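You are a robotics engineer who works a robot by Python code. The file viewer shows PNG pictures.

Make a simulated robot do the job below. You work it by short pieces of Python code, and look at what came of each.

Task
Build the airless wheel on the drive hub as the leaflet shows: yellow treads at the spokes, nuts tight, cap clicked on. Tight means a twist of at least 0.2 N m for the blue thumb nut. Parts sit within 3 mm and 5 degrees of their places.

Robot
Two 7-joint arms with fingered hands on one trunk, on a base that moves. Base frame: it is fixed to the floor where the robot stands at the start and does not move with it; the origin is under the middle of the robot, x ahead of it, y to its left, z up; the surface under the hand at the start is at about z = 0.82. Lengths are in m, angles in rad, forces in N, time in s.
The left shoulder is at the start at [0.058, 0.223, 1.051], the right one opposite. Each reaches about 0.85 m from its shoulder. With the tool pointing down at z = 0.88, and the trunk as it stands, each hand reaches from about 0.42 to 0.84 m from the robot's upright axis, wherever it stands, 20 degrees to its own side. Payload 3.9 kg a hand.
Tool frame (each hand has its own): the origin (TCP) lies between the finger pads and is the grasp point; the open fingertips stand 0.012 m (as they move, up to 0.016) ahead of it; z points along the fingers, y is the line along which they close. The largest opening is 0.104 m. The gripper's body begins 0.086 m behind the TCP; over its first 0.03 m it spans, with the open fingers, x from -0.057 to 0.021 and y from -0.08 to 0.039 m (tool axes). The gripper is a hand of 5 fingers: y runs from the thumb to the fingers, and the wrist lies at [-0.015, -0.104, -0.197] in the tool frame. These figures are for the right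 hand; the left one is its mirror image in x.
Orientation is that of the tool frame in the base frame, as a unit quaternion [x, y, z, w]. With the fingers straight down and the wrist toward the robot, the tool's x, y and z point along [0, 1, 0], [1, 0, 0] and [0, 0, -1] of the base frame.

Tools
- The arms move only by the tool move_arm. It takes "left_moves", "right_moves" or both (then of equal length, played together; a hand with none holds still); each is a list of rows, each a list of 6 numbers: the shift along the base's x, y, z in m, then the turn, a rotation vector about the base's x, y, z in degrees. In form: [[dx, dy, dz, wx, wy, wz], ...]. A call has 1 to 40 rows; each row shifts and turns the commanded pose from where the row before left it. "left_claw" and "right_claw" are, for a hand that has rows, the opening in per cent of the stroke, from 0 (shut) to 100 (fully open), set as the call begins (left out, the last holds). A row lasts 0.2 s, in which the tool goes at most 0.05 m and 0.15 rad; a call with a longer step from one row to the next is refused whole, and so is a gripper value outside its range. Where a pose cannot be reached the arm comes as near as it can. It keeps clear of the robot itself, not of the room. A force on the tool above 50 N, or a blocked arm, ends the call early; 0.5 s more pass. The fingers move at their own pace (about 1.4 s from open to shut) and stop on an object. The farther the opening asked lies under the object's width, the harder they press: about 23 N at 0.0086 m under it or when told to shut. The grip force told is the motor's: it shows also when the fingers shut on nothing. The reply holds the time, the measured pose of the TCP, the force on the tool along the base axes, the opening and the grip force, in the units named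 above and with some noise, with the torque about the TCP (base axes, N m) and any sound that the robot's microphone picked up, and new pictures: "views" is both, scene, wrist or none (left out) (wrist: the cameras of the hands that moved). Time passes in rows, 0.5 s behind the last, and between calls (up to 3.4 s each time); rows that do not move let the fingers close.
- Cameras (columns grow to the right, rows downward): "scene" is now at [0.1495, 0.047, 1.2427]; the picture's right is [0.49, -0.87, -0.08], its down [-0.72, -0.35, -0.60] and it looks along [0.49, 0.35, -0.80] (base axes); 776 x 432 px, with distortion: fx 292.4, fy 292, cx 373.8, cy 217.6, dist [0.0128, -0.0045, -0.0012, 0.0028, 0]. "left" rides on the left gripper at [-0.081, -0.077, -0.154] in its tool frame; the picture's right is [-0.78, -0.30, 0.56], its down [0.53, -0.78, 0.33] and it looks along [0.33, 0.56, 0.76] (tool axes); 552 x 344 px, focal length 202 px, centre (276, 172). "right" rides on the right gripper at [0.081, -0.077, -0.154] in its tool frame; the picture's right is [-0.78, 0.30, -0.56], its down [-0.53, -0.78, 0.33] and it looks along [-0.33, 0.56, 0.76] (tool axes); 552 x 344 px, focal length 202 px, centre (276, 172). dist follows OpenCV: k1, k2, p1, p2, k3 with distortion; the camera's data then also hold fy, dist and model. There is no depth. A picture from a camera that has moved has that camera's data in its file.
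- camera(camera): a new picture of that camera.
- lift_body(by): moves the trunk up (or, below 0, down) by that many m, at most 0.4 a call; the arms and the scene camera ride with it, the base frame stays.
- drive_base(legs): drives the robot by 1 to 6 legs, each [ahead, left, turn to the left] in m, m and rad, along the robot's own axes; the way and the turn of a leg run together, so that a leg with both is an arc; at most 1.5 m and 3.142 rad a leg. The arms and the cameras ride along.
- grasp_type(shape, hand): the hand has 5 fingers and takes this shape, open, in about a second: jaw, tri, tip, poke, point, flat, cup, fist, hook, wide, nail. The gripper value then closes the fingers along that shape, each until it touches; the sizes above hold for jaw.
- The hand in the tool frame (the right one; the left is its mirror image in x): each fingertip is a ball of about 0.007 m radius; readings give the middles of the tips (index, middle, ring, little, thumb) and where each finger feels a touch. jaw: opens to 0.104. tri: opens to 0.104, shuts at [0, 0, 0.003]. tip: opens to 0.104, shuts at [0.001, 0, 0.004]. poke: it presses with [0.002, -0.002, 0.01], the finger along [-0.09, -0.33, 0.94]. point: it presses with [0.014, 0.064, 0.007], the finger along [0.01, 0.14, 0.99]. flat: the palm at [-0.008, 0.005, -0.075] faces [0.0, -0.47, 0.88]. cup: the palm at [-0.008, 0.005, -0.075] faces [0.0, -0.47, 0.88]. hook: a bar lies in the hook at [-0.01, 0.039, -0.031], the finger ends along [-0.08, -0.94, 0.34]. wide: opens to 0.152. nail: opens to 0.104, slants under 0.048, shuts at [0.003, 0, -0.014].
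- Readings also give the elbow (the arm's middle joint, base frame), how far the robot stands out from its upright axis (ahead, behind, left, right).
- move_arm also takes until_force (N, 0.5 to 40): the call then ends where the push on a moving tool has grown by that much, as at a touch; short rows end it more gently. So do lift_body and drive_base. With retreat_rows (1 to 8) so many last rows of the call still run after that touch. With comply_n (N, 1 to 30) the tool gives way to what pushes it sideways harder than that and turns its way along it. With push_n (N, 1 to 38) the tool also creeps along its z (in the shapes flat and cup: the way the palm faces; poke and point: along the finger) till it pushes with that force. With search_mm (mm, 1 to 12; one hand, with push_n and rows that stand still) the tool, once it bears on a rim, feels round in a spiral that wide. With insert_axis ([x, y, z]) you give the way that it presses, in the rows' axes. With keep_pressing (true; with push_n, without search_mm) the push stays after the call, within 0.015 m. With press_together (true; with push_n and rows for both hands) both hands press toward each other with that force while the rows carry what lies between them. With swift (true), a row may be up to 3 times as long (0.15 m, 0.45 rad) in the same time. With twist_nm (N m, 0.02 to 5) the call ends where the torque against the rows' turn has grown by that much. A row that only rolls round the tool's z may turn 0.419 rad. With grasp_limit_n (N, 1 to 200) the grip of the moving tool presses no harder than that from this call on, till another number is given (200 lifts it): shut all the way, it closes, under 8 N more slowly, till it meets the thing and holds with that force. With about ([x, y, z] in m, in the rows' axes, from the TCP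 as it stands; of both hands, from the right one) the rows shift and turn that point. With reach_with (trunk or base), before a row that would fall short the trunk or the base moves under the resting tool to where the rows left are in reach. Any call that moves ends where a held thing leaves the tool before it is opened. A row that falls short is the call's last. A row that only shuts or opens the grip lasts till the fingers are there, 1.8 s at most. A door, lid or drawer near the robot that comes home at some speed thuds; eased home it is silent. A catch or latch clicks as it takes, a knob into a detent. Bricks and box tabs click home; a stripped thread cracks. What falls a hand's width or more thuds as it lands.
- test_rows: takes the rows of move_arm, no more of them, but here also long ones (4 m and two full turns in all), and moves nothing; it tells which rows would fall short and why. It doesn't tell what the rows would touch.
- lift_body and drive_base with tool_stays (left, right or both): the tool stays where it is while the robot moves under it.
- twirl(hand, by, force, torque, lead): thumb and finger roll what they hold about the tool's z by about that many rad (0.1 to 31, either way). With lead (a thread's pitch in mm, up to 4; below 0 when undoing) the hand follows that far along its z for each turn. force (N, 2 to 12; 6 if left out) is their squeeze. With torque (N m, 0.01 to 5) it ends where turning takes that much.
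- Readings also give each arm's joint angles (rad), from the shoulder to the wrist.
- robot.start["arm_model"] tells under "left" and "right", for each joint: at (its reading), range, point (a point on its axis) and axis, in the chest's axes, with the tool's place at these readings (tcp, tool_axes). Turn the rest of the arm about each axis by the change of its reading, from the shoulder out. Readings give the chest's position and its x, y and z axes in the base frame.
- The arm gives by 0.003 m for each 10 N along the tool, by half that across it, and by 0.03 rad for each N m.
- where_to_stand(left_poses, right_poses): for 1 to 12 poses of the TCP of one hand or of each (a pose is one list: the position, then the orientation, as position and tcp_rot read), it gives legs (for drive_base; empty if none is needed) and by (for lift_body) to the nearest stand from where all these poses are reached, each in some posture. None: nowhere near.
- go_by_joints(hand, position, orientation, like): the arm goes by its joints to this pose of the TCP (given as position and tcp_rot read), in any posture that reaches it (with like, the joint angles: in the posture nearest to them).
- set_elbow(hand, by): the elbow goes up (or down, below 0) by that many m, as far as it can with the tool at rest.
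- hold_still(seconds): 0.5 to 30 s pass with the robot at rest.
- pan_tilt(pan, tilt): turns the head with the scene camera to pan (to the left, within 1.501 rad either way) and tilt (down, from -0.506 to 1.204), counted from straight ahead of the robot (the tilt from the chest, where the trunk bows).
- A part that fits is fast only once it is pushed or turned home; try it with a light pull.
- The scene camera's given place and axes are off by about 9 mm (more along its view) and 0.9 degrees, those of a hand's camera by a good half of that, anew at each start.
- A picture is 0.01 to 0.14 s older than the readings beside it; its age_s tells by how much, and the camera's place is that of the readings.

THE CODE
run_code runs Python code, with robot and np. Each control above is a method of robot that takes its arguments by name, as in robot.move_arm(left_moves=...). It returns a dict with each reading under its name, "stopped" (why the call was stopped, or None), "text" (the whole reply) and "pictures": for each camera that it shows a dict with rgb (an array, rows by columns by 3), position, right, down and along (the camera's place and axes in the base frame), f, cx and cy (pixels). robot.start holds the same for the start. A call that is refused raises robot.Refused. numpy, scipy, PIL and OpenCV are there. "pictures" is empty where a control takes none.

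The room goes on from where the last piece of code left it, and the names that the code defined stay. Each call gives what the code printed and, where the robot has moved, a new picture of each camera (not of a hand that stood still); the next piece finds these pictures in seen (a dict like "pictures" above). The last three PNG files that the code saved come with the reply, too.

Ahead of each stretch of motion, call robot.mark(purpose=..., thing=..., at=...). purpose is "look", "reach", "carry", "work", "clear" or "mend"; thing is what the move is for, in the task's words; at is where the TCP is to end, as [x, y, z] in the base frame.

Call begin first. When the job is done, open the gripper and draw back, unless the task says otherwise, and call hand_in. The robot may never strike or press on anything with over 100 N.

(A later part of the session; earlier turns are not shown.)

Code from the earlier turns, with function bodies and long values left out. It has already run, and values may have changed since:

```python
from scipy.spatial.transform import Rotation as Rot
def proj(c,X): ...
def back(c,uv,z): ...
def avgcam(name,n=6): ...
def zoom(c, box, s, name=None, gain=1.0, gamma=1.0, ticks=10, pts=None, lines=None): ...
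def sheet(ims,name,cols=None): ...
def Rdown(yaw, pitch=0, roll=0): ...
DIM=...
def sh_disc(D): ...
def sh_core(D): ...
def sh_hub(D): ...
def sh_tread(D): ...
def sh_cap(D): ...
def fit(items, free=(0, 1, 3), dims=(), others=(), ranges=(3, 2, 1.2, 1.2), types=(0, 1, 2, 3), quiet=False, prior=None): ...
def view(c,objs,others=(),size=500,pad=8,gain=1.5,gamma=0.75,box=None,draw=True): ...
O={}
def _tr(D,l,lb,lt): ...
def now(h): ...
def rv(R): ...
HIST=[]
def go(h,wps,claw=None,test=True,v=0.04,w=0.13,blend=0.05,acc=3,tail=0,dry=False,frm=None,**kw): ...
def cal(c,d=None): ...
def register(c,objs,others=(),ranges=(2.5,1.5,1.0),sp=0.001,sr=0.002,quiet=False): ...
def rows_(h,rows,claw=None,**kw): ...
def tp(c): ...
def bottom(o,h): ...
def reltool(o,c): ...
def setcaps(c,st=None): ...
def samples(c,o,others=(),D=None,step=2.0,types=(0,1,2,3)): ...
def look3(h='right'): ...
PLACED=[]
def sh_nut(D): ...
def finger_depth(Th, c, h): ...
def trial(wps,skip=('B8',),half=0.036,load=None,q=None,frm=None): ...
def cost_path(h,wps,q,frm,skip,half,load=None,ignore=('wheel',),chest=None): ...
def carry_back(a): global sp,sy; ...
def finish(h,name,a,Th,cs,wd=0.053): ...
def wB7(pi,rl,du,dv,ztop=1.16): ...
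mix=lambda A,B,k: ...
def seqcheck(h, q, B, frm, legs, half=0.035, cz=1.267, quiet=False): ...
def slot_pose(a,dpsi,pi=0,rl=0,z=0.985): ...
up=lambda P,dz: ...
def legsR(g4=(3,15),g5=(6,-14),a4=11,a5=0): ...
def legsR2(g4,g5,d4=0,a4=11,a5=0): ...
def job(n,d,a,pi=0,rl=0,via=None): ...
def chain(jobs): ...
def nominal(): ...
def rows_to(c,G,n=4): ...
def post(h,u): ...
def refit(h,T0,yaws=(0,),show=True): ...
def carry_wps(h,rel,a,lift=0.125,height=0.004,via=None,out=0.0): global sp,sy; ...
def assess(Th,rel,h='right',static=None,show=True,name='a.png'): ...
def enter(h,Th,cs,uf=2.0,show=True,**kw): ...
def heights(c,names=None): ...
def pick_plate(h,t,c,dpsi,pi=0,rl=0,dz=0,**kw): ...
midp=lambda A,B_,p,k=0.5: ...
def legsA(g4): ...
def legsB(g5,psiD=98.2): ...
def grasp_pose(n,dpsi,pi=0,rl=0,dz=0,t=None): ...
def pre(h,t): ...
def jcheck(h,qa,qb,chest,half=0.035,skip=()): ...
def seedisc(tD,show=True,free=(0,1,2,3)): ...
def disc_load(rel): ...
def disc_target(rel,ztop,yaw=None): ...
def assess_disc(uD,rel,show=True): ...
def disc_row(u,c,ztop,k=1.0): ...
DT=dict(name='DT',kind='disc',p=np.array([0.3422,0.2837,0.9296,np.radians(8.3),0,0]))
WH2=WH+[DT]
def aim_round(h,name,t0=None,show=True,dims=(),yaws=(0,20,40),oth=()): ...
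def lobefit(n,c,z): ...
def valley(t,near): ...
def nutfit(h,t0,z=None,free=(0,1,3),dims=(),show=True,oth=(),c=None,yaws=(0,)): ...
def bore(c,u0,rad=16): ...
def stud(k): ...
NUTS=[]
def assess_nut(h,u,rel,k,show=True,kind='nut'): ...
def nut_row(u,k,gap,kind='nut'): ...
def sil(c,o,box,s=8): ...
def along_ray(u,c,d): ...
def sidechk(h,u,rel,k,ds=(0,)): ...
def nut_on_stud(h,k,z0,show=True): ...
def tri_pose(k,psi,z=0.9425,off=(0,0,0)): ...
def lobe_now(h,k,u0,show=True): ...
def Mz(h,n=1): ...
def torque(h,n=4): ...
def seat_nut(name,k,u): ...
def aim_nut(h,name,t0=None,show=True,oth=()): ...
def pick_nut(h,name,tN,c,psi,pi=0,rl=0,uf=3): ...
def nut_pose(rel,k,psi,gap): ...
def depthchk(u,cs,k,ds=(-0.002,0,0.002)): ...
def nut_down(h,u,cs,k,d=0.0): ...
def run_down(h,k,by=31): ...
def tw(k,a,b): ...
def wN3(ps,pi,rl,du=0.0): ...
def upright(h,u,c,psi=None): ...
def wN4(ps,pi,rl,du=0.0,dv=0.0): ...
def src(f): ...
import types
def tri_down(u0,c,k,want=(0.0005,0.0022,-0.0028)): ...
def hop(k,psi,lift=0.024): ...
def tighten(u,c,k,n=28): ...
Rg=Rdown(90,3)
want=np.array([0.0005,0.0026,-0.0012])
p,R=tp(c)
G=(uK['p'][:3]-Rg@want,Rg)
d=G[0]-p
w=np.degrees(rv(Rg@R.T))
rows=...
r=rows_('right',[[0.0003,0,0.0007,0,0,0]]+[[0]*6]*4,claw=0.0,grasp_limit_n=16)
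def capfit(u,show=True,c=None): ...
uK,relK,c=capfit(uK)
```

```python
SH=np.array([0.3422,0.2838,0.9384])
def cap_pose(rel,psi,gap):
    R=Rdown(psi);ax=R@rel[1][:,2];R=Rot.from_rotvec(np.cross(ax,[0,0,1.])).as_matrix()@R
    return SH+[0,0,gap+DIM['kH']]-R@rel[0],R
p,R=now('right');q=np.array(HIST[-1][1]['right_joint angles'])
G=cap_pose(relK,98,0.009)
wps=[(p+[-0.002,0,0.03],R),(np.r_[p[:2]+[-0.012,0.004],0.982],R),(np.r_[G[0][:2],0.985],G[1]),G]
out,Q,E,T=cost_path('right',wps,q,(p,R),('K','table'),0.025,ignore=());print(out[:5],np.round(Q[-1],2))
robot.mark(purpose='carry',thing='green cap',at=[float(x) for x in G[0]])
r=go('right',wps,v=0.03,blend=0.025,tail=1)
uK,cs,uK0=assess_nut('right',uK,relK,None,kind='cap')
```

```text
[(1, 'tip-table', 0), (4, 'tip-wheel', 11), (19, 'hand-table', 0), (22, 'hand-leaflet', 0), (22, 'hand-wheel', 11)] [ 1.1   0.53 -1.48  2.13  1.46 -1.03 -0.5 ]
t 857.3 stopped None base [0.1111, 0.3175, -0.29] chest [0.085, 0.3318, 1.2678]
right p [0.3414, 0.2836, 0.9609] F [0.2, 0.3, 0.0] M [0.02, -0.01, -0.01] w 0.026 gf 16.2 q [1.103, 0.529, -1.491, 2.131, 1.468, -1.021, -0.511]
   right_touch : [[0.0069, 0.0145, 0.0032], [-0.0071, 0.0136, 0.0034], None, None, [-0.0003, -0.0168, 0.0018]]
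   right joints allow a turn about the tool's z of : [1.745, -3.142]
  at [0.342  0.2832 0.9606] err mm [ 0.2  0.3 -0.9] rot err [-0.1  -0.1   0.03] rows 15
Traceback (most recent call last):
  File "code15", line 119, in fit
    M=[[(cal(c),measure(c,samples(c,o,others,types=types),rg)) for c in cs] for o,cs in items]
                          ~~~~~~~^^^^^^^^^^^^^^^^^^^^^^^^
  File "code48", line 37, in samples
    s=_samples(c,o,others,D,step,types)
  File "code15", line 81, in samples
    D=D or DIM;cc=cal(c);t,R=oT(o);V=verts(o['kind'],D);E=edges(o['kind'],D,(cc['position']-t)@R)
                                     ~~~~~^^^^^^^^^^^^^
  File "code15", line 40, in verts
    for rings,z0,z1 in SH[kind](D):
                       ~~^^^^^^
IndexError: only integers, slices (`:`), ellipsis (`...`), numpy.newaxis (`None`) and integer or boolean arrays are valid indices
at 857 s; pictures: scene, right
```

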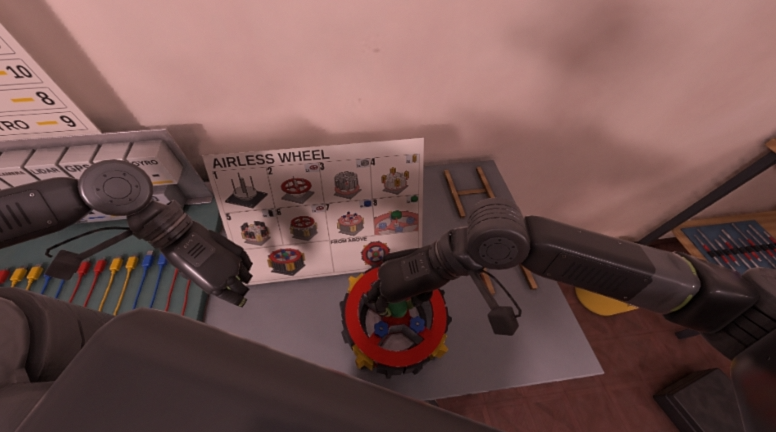

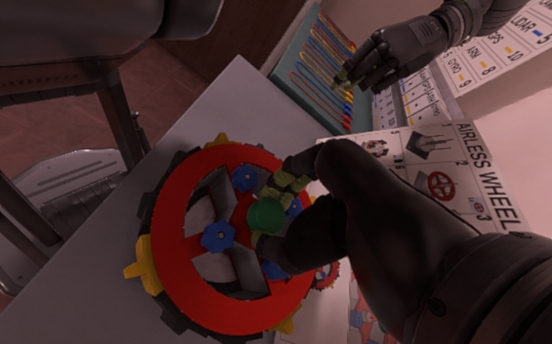

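```python
SHAFT=SH.copy()
import linecache,gc,re
hits=[]
for k,v in linecache.cache.items():
    if k.startswith('code') and len(v)>2:
        for i,l in enumerate(v[2]):
            if re.search(r'\bSH\b',l):hits.append((k,i,l.rstrip()))
for h_ in hits:print(h_)
print([d.keys() for d in gc.get_objects() if isinstance(d,dict) and 'cap' in d and 'nut' in d and len(d)<30])
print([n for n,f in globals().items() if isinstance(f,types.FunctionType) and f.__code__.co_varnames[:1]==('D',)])
```

```text
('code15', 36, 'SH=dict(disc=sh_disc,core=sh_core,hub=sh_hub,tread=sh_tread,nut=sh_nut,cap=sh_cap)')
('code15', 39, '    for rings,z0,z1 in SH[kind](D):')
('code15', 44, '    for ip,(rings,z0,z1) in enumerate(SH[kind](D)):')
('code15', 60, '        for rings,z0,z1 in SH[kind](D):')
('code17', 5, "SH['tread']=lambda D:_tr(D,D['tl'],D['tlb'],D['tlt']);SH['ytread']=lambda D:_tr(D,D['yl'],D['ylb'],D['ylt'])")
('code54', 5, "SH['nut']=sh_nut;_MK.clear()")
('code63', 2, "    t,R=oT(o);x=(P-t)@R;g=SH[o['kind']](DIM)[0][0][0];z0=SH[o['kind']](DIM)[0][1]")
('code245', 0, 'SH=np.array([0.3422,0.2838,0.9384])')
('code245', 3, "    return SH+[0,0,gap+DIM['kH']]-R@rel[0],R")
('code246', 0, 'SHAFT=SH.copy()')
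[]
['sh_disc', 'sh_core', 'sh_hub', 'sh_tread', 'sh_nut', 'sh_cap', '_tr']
at 857 s; pictures: none, as the robot has not moved
```

```python
SH=dict(disc=sh_disc,core=sh_core,hub=sh_hub,tread=sh_tread,nut=sh_nut,cap=sh_cap)
SH['tread']=lambda D:_tr(D,D['tl'],D['tlb'],D['tlt']);SH['ytread']=lambda D:_tr(D,D['yl'],D['ylb'],D['ylt'])
def cap_pose(rel,psi,gap):
    R=Rdown(psi);ax=R@rel[1][:,2];R=Rot.from_rotvec(np.cross(ax,[0,0,1.])).as_matrix()@R
    return SHAFT+[0,0,gap+DIM['kH']]-R@rel[0],R
uK,cs,uK0=assess_nut('right',uK,relK,None,kind='cap')
```

```text
own foot off mm [-1.67 -0.7   8.17] tilt [-0.2 -0.1] in tool [ 0.6  1.4 -0.5]
K [0.3398 0.2823 0.963 ] [ 8.09 -0.2  -0.1 ] res [(66, 0.19), (22, 0.33)]
   all ['right', 'scene'] foot off mm [-2.34 -1.53  9.96] tilt [-0.2 -0.1] in tool [ 1.4  0.8 -2.3]
at 857 s; pictures: a.png
```

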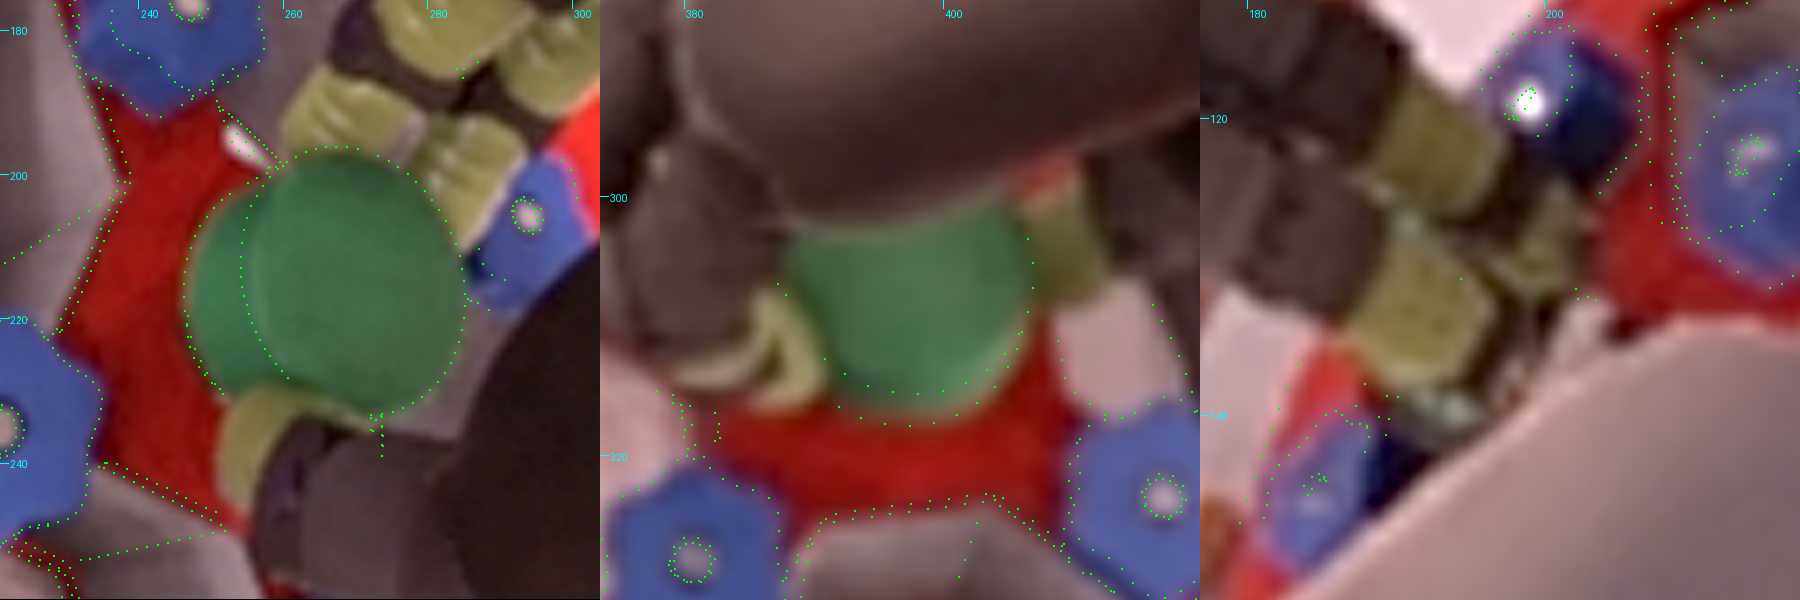

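```python
uK=along_ray(uK0,cs[0],-0.0008);relK=reltool(uK,cs[0]);e=SHAFT-bottom(uK,DIM['kH']);print(e,relK[0])
z0=now('right')[0][2]
r=rows_('right',[np.r_[e[:2],e[2]+0.003,0,0,0],[0]*6]+[[0,0,-0.001,0,0,0]]*14,until_force=4.0)
print('sank',round((z0-r['right_position'][2])*1000,1),'first touch expected at',round(-e[2]*1000,1),r.get('sound'),r['right_fingertips'])
uK,cs,uK0=assess_nut('right',uK,relK,None,kind='cap')
```

```text
[ 0.002   0.0012 -0.009 ] [ 0.001   0.001  -0.0013]
t 861.1 stopped stopped in row 16 (right hand): the force on the tool changed by as much as was asked; the commanded pose now lies on the row's line, as far along as the tool got base [0.1111, 0.3175, -0.29] chest [0.0844, 0.3301, 1.2677]
right p [0.3433, 0.2848, 0.9455] F [-2.1, 0.5, 0.4] M [0.01, 0.02, 0.04] w 0.0266 gf 15.9 q [1.077, 0.524, -1.508, 2.1, 1.447, -1.005, -0.541]
   right_touch : [[0.007, 0.0157, 0.0039], [-0.0076, 0.0136, 0.0026], None, None, [-0.0001, -0.0154, 0.0024]]
   right joints allow a turn about the tool's z of : [1.745, -3.142]
   stopped in row 16 (right hand) : the force on the tool changed by as much as was asked; the commanded pose now lies on the row's line, as far along as the tool got
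  at [0.3429 0.2843 0.9451] yaw 98.0 tilt [2.73 0.61]
sank 15.1 first touch expected at 9.0 None [[0.0095, 0.0189, 0.0038], [-0.0098, 0.0174, 0.0027], [-0.0252, -0.0044, -0.0659], [-0.0364, -0.0064, -0.0709], [0.0016, -0.0209, 0.0016]]
   own foot off mm [ 0.42  0.73 -7.1 ] tilt [-0.3 -0. ] in tool [ 0.2  2.1 -1.2]
K [0.3421 0.2838 0.9473] [ 8.06 -0.26 -0.03] res [(66, 0.19), (20, 0.19)]
   all ['right', 'scene'] foot off mm [-0.12 -0.07 -5.68] tilt [-0.3 -0. ] in tool [ 0.8  1.5 -2.7]
at 861 s; pictures: scene, right, a.png
```

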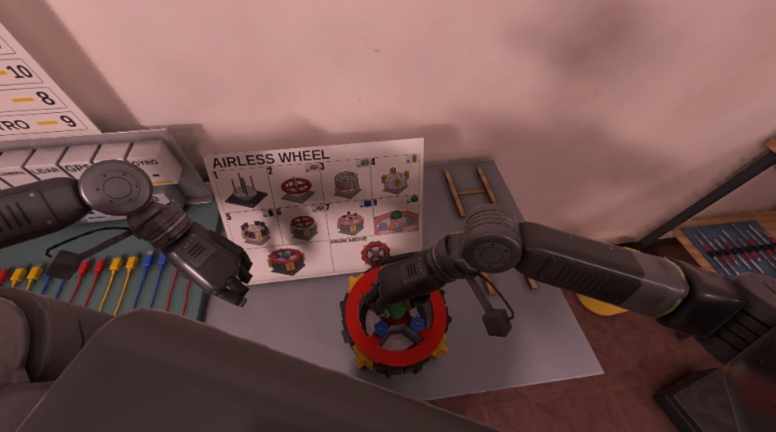

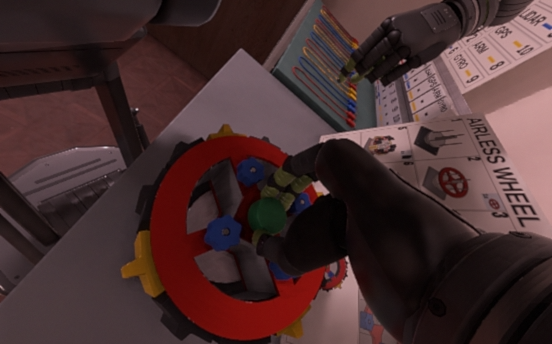

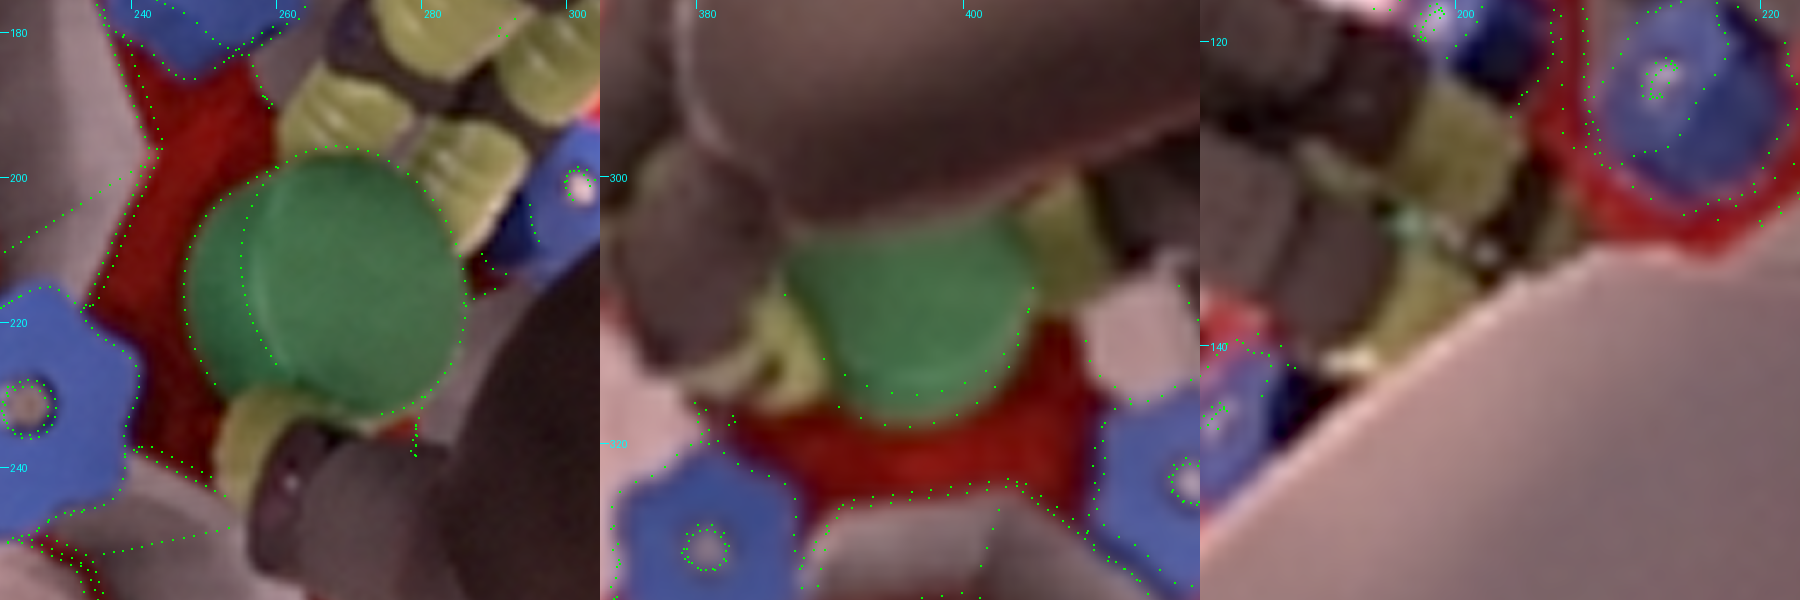

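```python
robot.mark(purpose='work',thing='green cap',at=[0.343,0.2845,0.942])
r=rows_('right',[[-0.0004,0,0,0,0,0]]+[[0,0,-0.0008,0,0,0]]*10,until_force=16.0,grasp_limit_n=24,claw=0.0)
print(r['text'][:900])
uK,cs,uK0=assess_nut('right',uK0,relK,None,kind='cap')
```

```text
t 863.8 stopped None base [0.1111, 0.3175, -0.29] chest [0.0823, 0.3312, 1.2686]
right p [0.3407, 0.2851, 0.9408] F [-6.0, -2.0, 9.8] M [-0.38, 0.19, 0.05] w 0.0163 gf 23.2 q [1.072, 0.522, -1.513, 2.096, 1.443, -1.009, -0.543]
   right_touch : [[0.0088, 0.0125, 0.0041], [-0.0089, 0.0147, 0.0044], None, None, [0.0037, -0.0149, 0.0019]]
   right joints allow a turn about the tool's z of : [1.745, -3.142]
   heard : snap
  at [0.3397 0.2843 0.9408] yaw 98.16 tilt [2.3  0.79]
t: 863.8
left_position: [0.3505, 0.5722, 0.9806]
left_tcp_rot: [0.966, -0.258, 0.001, 0.001]
left_contact_force: [-0.9, 0.8, 0.0]
left_moment: [-0.01, -0.01, 0.01]
left_gripper_width: 0.0353
left_grip_force: 0.1
left_shape: tip
left_fingertips: [[-0.0002, 0.0238, 0.0042], [0.009, -0.0045, -0.0467], [0.0238, -0.0068, -0.0558], [0.0369, -0.0098, -0.0604], [-0.0005, -0.0246, 0.0025]]
left_joint angles: [1.648, 1.855, -2.011, 2.37, 1.951, -1.19, -1.461]
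left_elbow: [0.2088, 0.8608, 1.2561]
right_position: [0.3407, 0.2851, 0.9408]
right_tcp_rot: [-0.072, 0.997, 0.021, -0.006]
right_contact_force: [-6.0, -2.0, 9.8]
right_moment: [-0.38, 0.19, 0.05]
right_gripper_width: 0.0163
right_grip_force: 23.2
right_shape: tri
right_fingertips: [[0.0082, 0.0127, 0.0044], [-0.0095, 0.0159, 0.0038], [-0.0252, -0.0044, -0.0659], [-0.0379, -0.0053, -0.0704], [0.0031, -0.016, 0.0021]]
right_touch: [[0.0088, 0.
   own foot off mm [ -3.74  -4.4  -10.54] tilt [-0.7  0.1] in tool [ 2.1 -2.  -1.4]
at 871 s; pictures: scene, right, a.png
```

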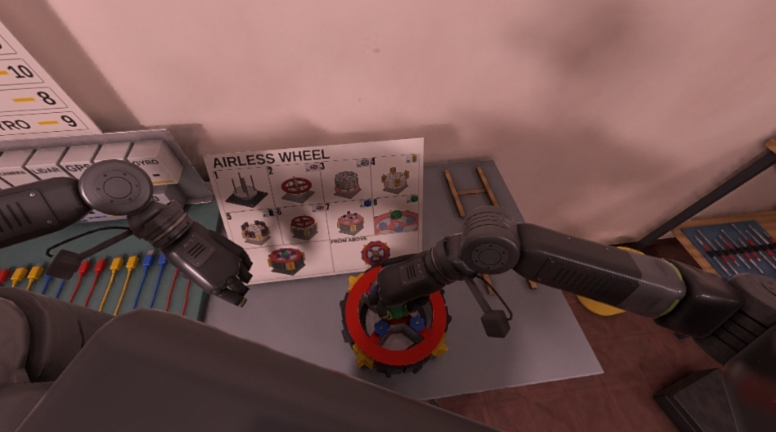

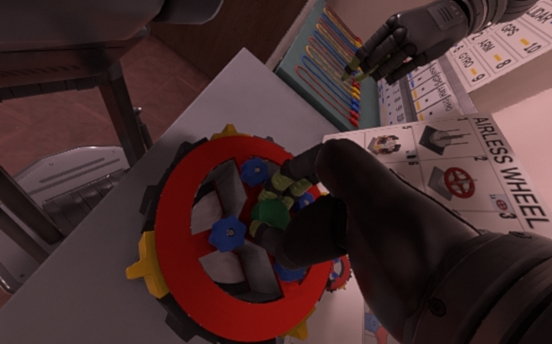

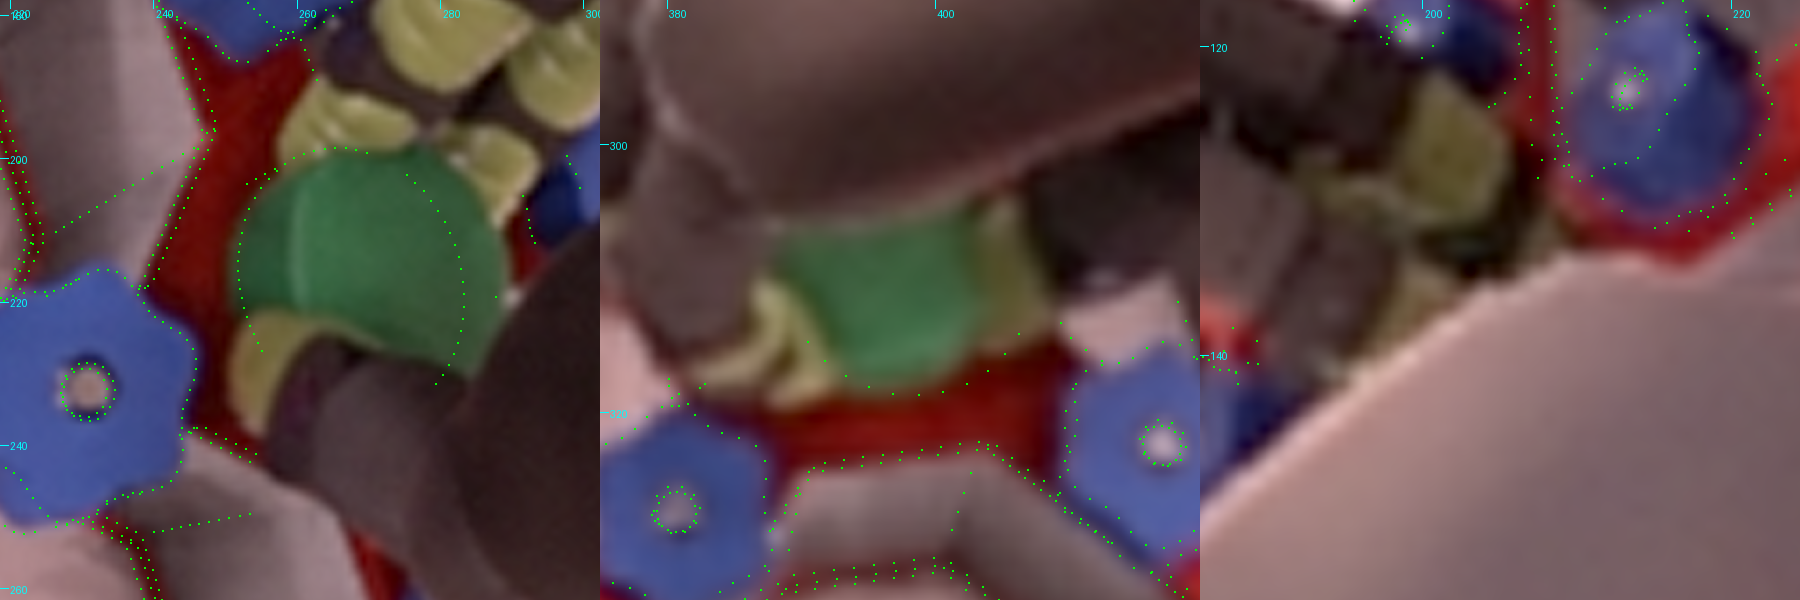

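```python
print([l for l in r['text'].split('\n') if 'heard' in l or 'snap' in l])
r=rows_('right',[[0.0003,0,0.001,0,0,0]]*3+[[0]*6]*2,grasp_limit_n=14,claw=0.0);print(r['right_fingertips'])
c=setcaps(avgcam('right',6));zoom(c,np.array([220,165,320,265]),8,None,2.4,0.75,0).save('a.png')
```

```text
['heard: snap']
t 875.9 stopped None base [0.1111, 0.3176, -0.29] chest [0.0827, 0.3315, 1.2685]
right p [0.3412, 0.2855, 0.9426] F [-6.0, 1.5, 4.0] M [-0.1, 0.0, -0.03] w 0.0136 gf 13.9 q [1.072, 0.524, -1.511, 2.1, 1.442, -1.004, -0.543]
   left_mean force : [-0.17, 0.21, -0.31]
   right_mean force : [-6.13, 1.32, 3.94]
   right_touch : [[0.0088, 0.0127, 0.0052], [-0.0084, 0.0126, 0.0047], None, None, [0.0049, -0.0143, 0.0016]]
   right joints allow a turn about the tool's z of : [1.745, -3.142]
  at [0.3406 0.2847 0.9415] yaw 98.1 tilt [2.67 0.52]
[[0.0092, 0.014, 0.005], [-0.0089, 0.0152, 0.0048], [-0.0252, -0.0044, -0.0659], [-0.0379, -0.0053, -0.0704], [0.0056, -0.0158, 0.003]]
at 876 s; pictures: scene, a.png
```

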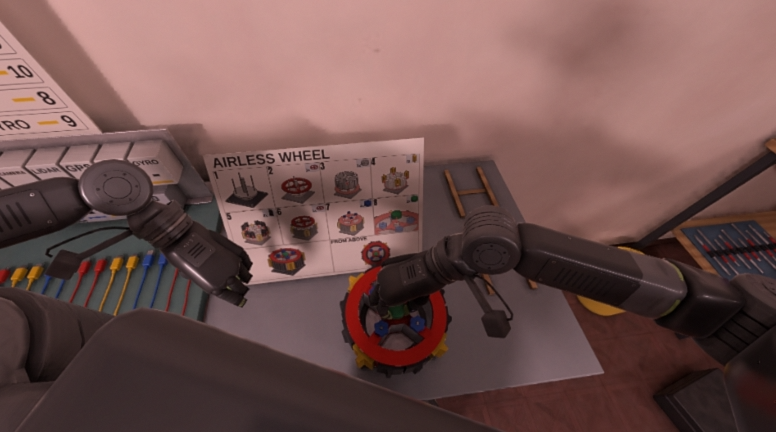

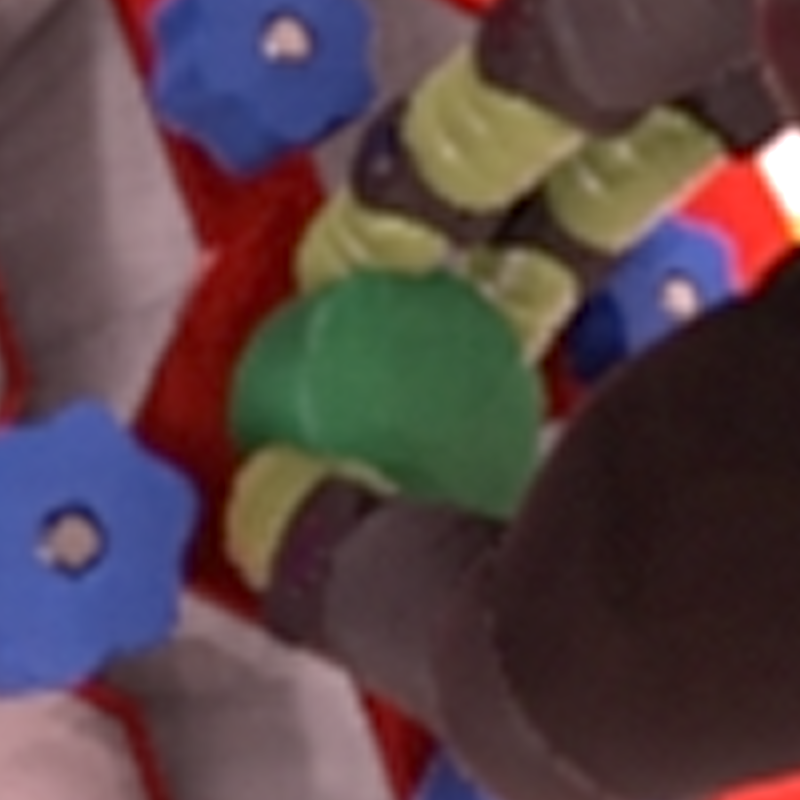

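```python
r=rows_('right',[[0.0004,0,0.0007,0,0,0]]*3+[[0,0,0.0007,0,0,0]]*3,until_force=8.0);print(r['right_fingertips'])
x=robot.hold_still(seconds=0.5);print(x['right_mean force'],x['right_position'],x['right_gripper_width'],x.get('heard'))
c=setcaps(avgcam('right',6));zoom(c,np.array([220,165,320,265]),8,None,2.4,0.75,0).save('a.png')
```

```text
t 877.6 stopped None base [0.1111, 0.3175, -0.29] chest [0.083, 0.3315, 1.2686]
right p [0.3425, 0.2855, 0.9444] F [-6.6, 0.2, -1.0] M [-0.03, 0.04, 0.03] w 0.0136 gf 14.2 q [1.073, 0.522, -1.508, 2.096, 1.449, -1.007, -0.545]
   right_touch : [[0.0093, 0.014, 0.0037], [-0.0078, 0.0144, 0.0061], None, None, [0.0045, -0.0152, 0.0023]]
   right joints allow a turn about the tool's z of : [1.745, -3.142]
   heard : pop
  at [0.3414 0.2855 0.9433] yaw 98.13 tilt [2.76 0.74]
[[0.0086, 0.0138, 0.0048], [-0.0094, 0.0146, 0.0055], [-0.0252, -0.0044, -0.0659], [-0.0371, -0.0046, -0.0712], [0.0056, -0.0158, 0.003]]
[-5.78, 0.41, -1.07] [0.3425, 0.2855, 0.9444] 0.0136 None
at 878 s; pictures: scene, a.png
```

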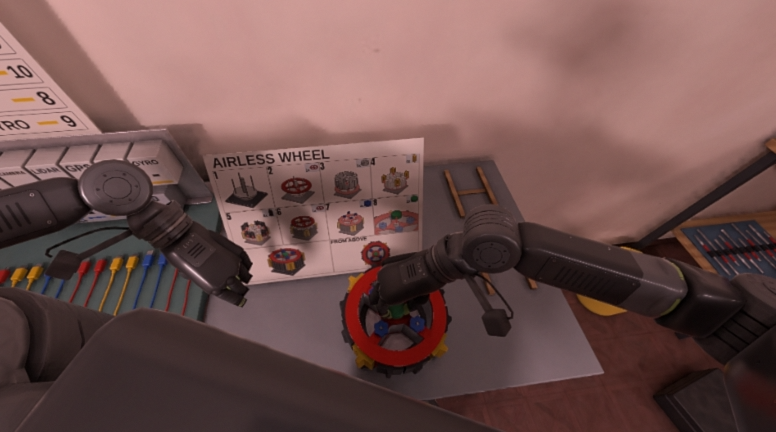

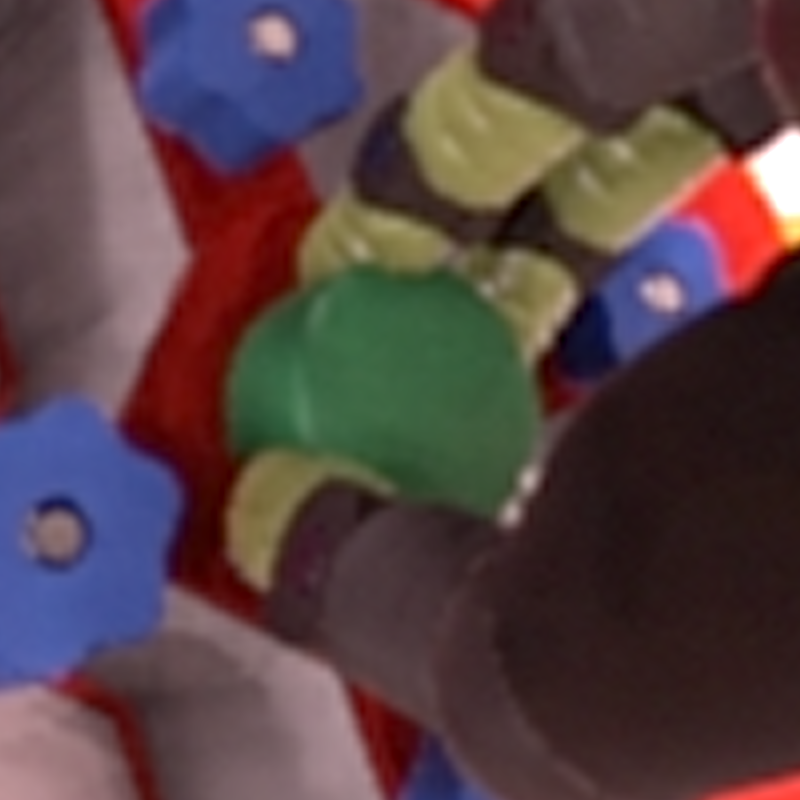

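```python
robot.mark(purpose='mend',thing='green cap',at=[0.3428,0.2848,0.9455])
r=rows_('right',[[0]*6,[0]*6,[-0.0006,-0.0005,0.0010,0,0,0],[0]*6],claw=0.039);print(r['right_fingertips'])
def cap_on(show=True):
    cs=look3('right');st=WH2+PLACED+NUTS;u=dict(O['K']);u['p']=np.r_[SHAFT[:2],0.9455,0,0,0];use=[]
    for x in cs:
        if len(samples(x,DT,st+[u])['u'])<80:continue
        register(x,[DT,O['hub']]+[O[n] for n in('Y1','Y2','Y3','Y4')]+NUTS,st+[u],ranges=(5,3.5,2.5,1.5,1),sp=0.002,sr=0.003,quiet=True)
        if len(samples(x,u,st)['u'])>12:use.append(x)
    v=dict(u);v['p']=u['p'].copy();fit([(v,[cs[0]])],(2,),others=st,ranges=(3,2,1.2,1),quiet=True);print('  on the axis: top z',round(v['p'][2],4))
    fit([(u,use)],(0,1,2,4,5),others=st,ranges=(3,2,1.2,1),prior=[.002,.002,.003,.3,.05,.05]);print('  free: off mm',np.round((u['p'][:2]-SHAFT[:2])*1000,1),'top',round(u['p'][2],4),'tilt',np.round(np.degrees(u['p'][4:]),1),'in tool',np.round(reltool(v,cs[0])[0]*1000,1))
    if show:
        ims=[]
        for x in cs:
            m=u['p'][:3]-[0,0,0.007];q=proj(cal(x),m);dd=(m-x['position'])@x['along'];s=0.035*x['f']/max(0.05,dd)
            if dd>0.05 and 0<q[0]<x['rgb'].shape[1] and 0<q[1]<x['rgb'].shape[0]:ims.append(view(x,[v]+st,size=600,box=(q[0]-s,q[1]-s,q[0]+s,q[1]+s),gain=2.2))
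        sheet(ims,'a.png')
    return v,cs
uK,cs=cap_on()
```

```text
t 881.6 stopped None base [0.1111, 0.3175, -0.29] chest [0.0849, 0.3305, 1.2691]
right p [0.3461, 0.2841, 0.9439] F [-0.5, -0.7, -0.4] M [0.01, 0.04, 0.0] w 0.0394 gf 0.0 q [1.077, 0.52, -1.503, 2.089, 1.459, -1.011, -0.553]
   right_touch : [None, [-0.0151, 0.0304, 0.0002], None, None, None]
   right joints allow a turn about the tool's z of : [1.745, -3.142]
  at [0.3468 0.2849 0.9448] yaw 98.2 tilt [2.64 0.79]
[[0.0086, 0.0272, 0.0033], [-0.0089, 0.027, 0.0035], [-0.0251, -0.0069, -0.0552], [-0.0361, -0.0076, -0.0615], [-0.0006, -0.028, 0.0034]]
  on the axis: top z 0.9471
K [0.3415 0.2837 0.9478] [0.   0.58 0.98] res [(87, 0.08), (33, 0.13)]
  free: off mm [-0.7 -0.1] top 0.9478 tilt [0.6 1. ] in tool [ 3.3  2.2 -3.3]
at 882 s; pictures: scene, right, a.png
```

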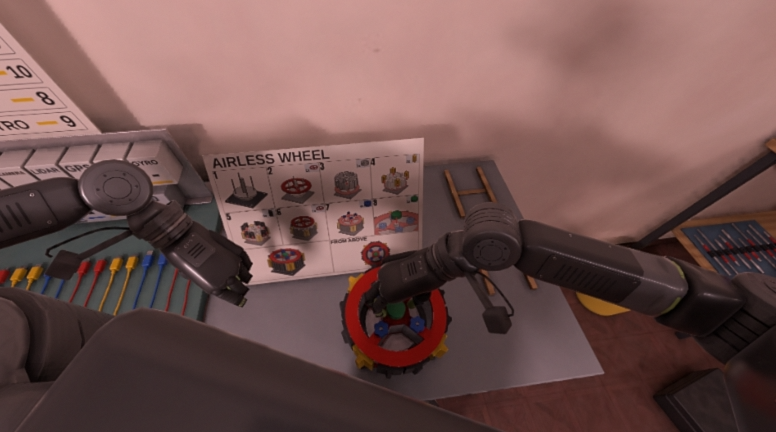

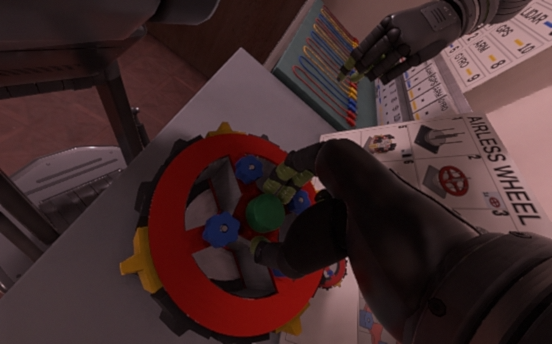

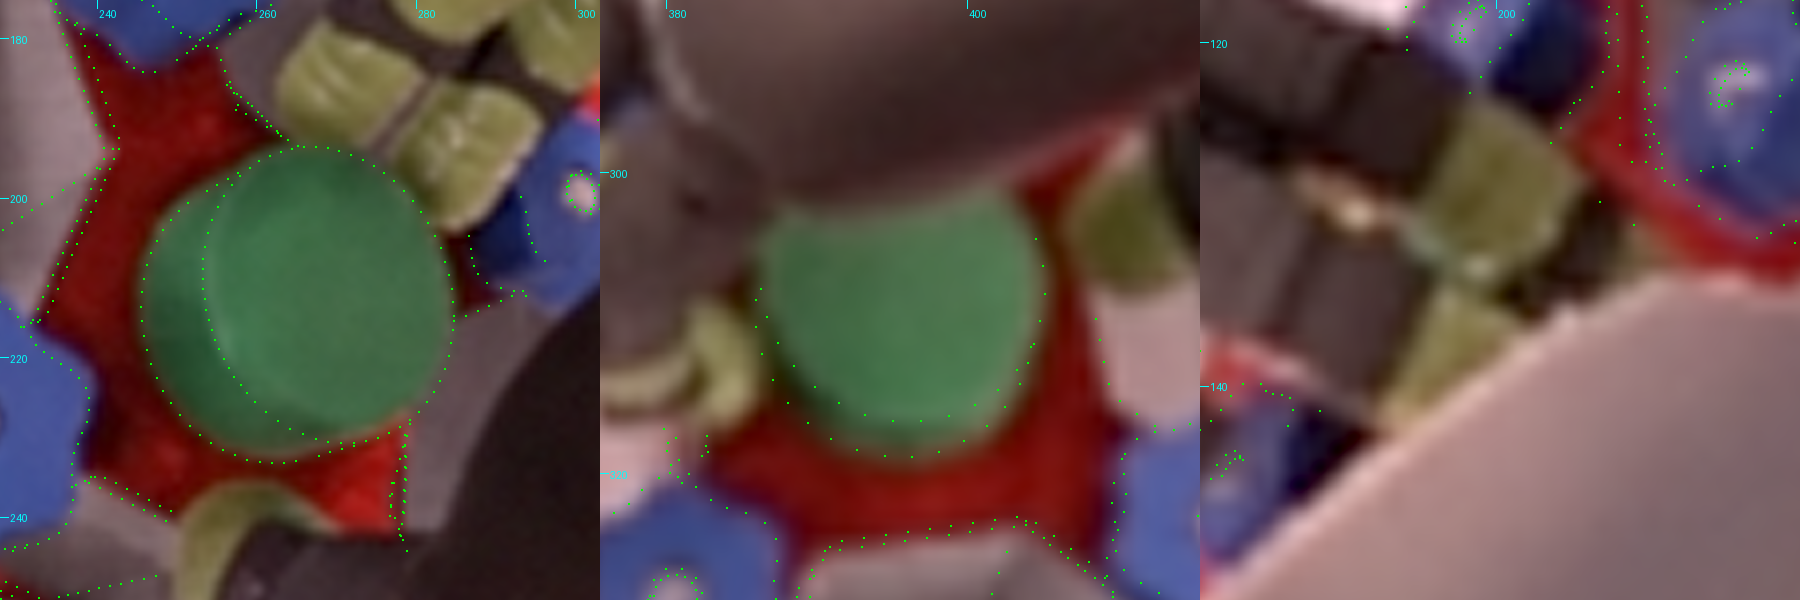

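```python
R=tp(cs[0])[1];e=R@(reltool(uK,cs[0])[0]-[0.0003,0.0015,-0.0020]);print(e)
r=rows_('right',[np.r_[e*0.6,0,0,0],np.r_[e*0.4,0,0,0]])
r=rows_('right',[[0]*6]*4,claw=0.0,grasp_limit_n=13);print(r['right_fingertips'])
uK,cs=cap_on(False);relK=reltool(uK,cs[0])
r=rows_('right',[[0,0,0.001,0,0,0]]*2+[[0,0,0.002,0,0,0]]*5,until_force=5.0)
uK,cs,uK0=assess_nut('right',uK,relK,None,kind='cap')
```

```text
[-0.0031  0.0002  0.0013]
t 882.5 stopped None base [0.1111, 0.3175, -0.29] chest [0.0851, 0.3306, 1.2691]
right p [0.3436, 0.2852, 0.9451] F [-0.6, -0.3, 0.3] M [-0.02, 0.04, 0.02] w 0.04 gf 0.2 q [1.077, 0.524, -1.503, 2.1, 1.452, -1.011, -0.543]
   right joints allow a turn about the tool's z of : [1.745, -3.142]
  at [0.3437 0.2839 0.9457] yaw 98.15 tilt [2.67 0.76]
t 884.4 stopped None base [0.1111, 0.3175, -0.29] chest [0.0851, 0.3306, 1.2691]
right p [0.3436, 0.2853, 0.9451] F [0.0, -1.6, -0.9] M [-0.02, 0.01, 0.0] w 0.0257 gf 13.1 q [1.077, 0.524, -1.503, 2.1, 1.452, -1.011, -0.543]
   left_mean force : [-0.03, 0.01, 0.01]
   right_mean force : [-0.04, -0.17, 0.13]
   right_touch : [[0.007, 0.0157, 0.0037], [-0.0057, 0.0167, 0.0036], None, None, [-0.0006, -0.016, 0.0031]]
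   right joints allow a turn about the tool's z of : [1.745, -3.142]
  at [0.3438 0.284  0.9457] yaw 98.16 tilt [2.67 0.77]
[[0.0086, 0.0196, 0.004], [-0.009, 0.0183, 0.0045], [-0.0248, -0.0052, -0.0646], [-0.0363, -0.0061, -0.0693], [0.0006, -0.0209, 0.0027]]
  on the axis: top z 0.9456
K [0.3418 0.2826 0.9474] [0.   1.84 1.14] res [(73, 0.13), (25, 0.13)]
  free: off mm [-0.4 -1.2] top 0.9474 tilt [1.8 1.1] in tool [1.2 2.2 0.1]
t 886.2 stopped None base [0.1111, 0.3175, -0.29] chest [0.0851, 0.3306, 1.2691]
right p [0.3429, 0.2838, 0.9583] F [0.1, -0.9, -0.3] M [-0.01, 0.0, 0.03] w 0.0252 gf 13.0 q [1.098, 0.525, -1.485, 2.121, 1.47, -1.028, -0.522]
   right_touch : [[0.0068, 0.0159, 0.0041], [-0.0062, 0.0153, 0.0039], None, None, [0.0, -0.016, 0.003]]
   right joints allow a turn about the tool's z of : [1.745, -3.142]
  at [0.3436 0.2832 0.9582] yaw 98.06 tilt [2.7  0.74]
   own foot off mm [-0.9  -0.28  5.22] tilt [-0. -0.] in tool [1.4 2.2 0.1]
K [0.3409 0.2829 0.9594] [ 0.04 -0.   -0.03] res [(63, 0.17), (22, 0.26)]
   all ['right', 'scene'] foot off mm [-1.26 -0.91  6.39] tilt [-0. -0.] in tool [ 1.8  1.7 -1.1]
at 886 s; pictures: scene, right, a.png
```

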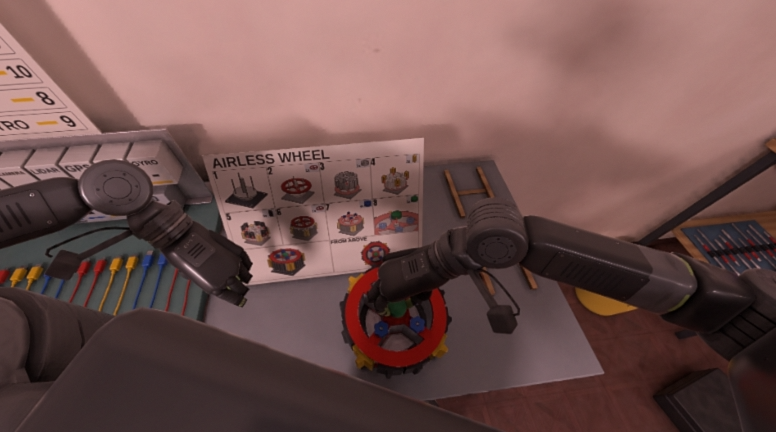

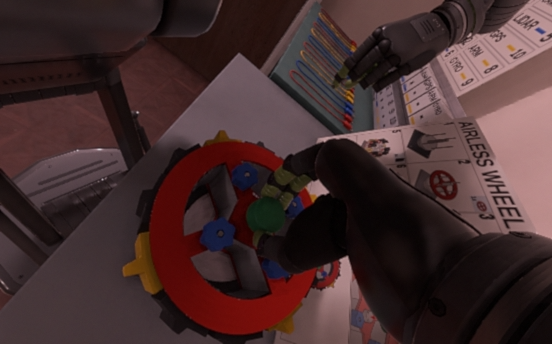

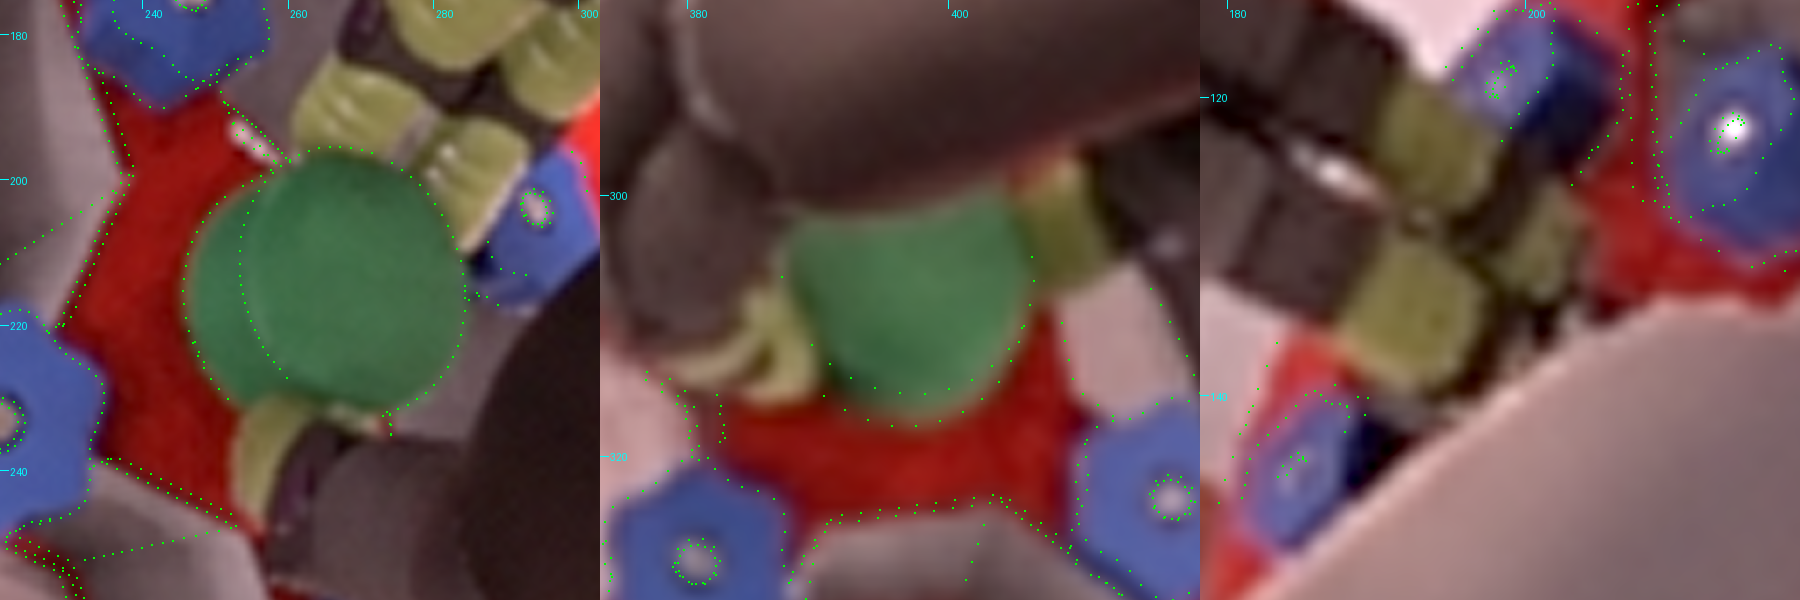

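```python
uK=uK0;relK=reltool(uK,cs[0])
robot.mark(purpose='work',thing='green cap',at=[0.3435,0.2847,0.943])
r=rows_('right',[[0.0004,0.0005,-0.003,0,0,0]]+[[0,0,-0.0015,0,0,0]]*5+[[0,0,-0.0008,0,0,0]]*6,until_force=5.0);print(r['right_fingertips'])
for i in range(4):
    if r.get('heard') or r['right_contact_force'][2]>12:break
    r=rows_('right',[[0,0,-0.0007,0,0,0]]*2);print(np.array(r['right_fingertips'])[[0,1,4]].tolist())
uK,cs=cap_on()
```

```text
t 888.9 stopped None base [0.1111, 0.3175, -0.29] chest [0.0849, 0.3306, 1.2692]
right p [0.344, 0.2844, 0.9444] F [0.4, -0.4, 4.5] M [-0.07, -0.01, 0.02] w 0.0252 gf 12.8 q [1.073, 0.522, -1.501, 2.098, 1.449, -1.012, -0.543]
   right_touch : [[0.008, 0.0155, 0.0033], [-0.0058, 0.0151, 0.0027], None, None, [0.0002, -0.0159, 0.0025]]
   right joints allow a turn about the tool's z of : [1.745, -3.142]
  at [0.3426 0.2848 0.944 ] yaw 98.15 tilt [2.59 0.72]
[[0.0086, 0.0196, 0.004], [-0.009, 0.0183, 0.0045], [-0.025, -0.0044, -0.0661], [-0.0373, -0.006, -0.0703], [0.0012, -0.0211, 0.0035]]
t 889.6 stopped None base [0.1111, 0.3175, -0.29] chest [0.0848, 0.3305, 1.2692]
right p [0.345, 0.2839, 0.9439] F [0.4, -1.6, 5.7] M [-0.02, -0.01, -0.04] w 0.0256 gf 12.9 q [1.072, 0.52, -1.503, 2.096, 1.447, -1.012, -0.545]
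   right_touch : [[0.0081, 0.016, 0.002], [-0.0057, 0.0146, 0.0034], None, None, [0.0003, -0.0156, 0.003]]
   right joints allow a turn about the tool's z of : [1.745, -3.142]
  at [0.343  0.2847 0.9444] yaw 98.04 tilt [2.66 0.56]
[[0.0086, 0.0196, 0.004], [-0.009, 0.0183, 0.0045], [0.0012, -0.0211, 0.0035]]
t 890.3 stopped None base [0.1111, 0.3175, -0.29] chest [0.0846, 0.3304, 1.2692]
right p [0.3436, 0.2838, 0.9435] F [-0.2, -1.9, 7.0] M [-0.05, 0.0, 0.0] w 0.0257 gf 12.6 q [1.07, 0.52, -1.503, 2.094, 1.445, -1.011, -0.546]
   right_touch : [[0.0071, 0.0155, 0.0021], [-0.0068, 0.0145, 0.0032], None, None, [0.001, -0.0159, 0.0026]]
   right joints allow a turn about the tool's z of : [1.745, -3.142]
  at [0.344  0.2844 0.9435] yaw 98.09 tilt [2.64 0.66]
[[0.0086, 0.0196, 0.004], [-0.009, 0.0183, 0.0045], [0.0, -0.0212, 0.0028]]
t 891.2 stopped None base [0.1112, 0.3176, -0.29] chest [0.0863, 0.3301, 1.2684]
right p [0.3473, 0.285, 0.9413] F [6.9, 0.1, 5.2] M [-0.33, -0.01, 0.07] w 0.0212 gf 12.8 q [1.068, 0.52, -1.504, 2.089, 1.44, -1.011, -0.55]
   right_touch : [[0.009, 0.0167, 0.0036], [-0.0064, 0.013, 0.0042], None, None, [-0.0022, -0.0131, 0.0008]]
   right joints allow a turn about the tool's z of : [1.745, -3.142]
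   heard : snap
  at [0.3469 0.2826 0.9396] yaw 98.13 tilt [2.41 0.49]
[[0.01, 0.0172, 0.0041], [-0.0093, 0.0126, 0.0028], [-0.0025, -0.0149, 0.001]]
  on the axis: top z 0.9446
K [0.3416 0.2833 0.9459] [ 0.   -0.07  0.1 ] res [(71, 0.12), (23, 0.1)]
  free: off mm [-0.6 -0.5] top 0.9459 tilt [-0.1  0.1] in tool [ 3.8  1.7 -3. ]
at 891 s; pictures: scene, right, a.png
```

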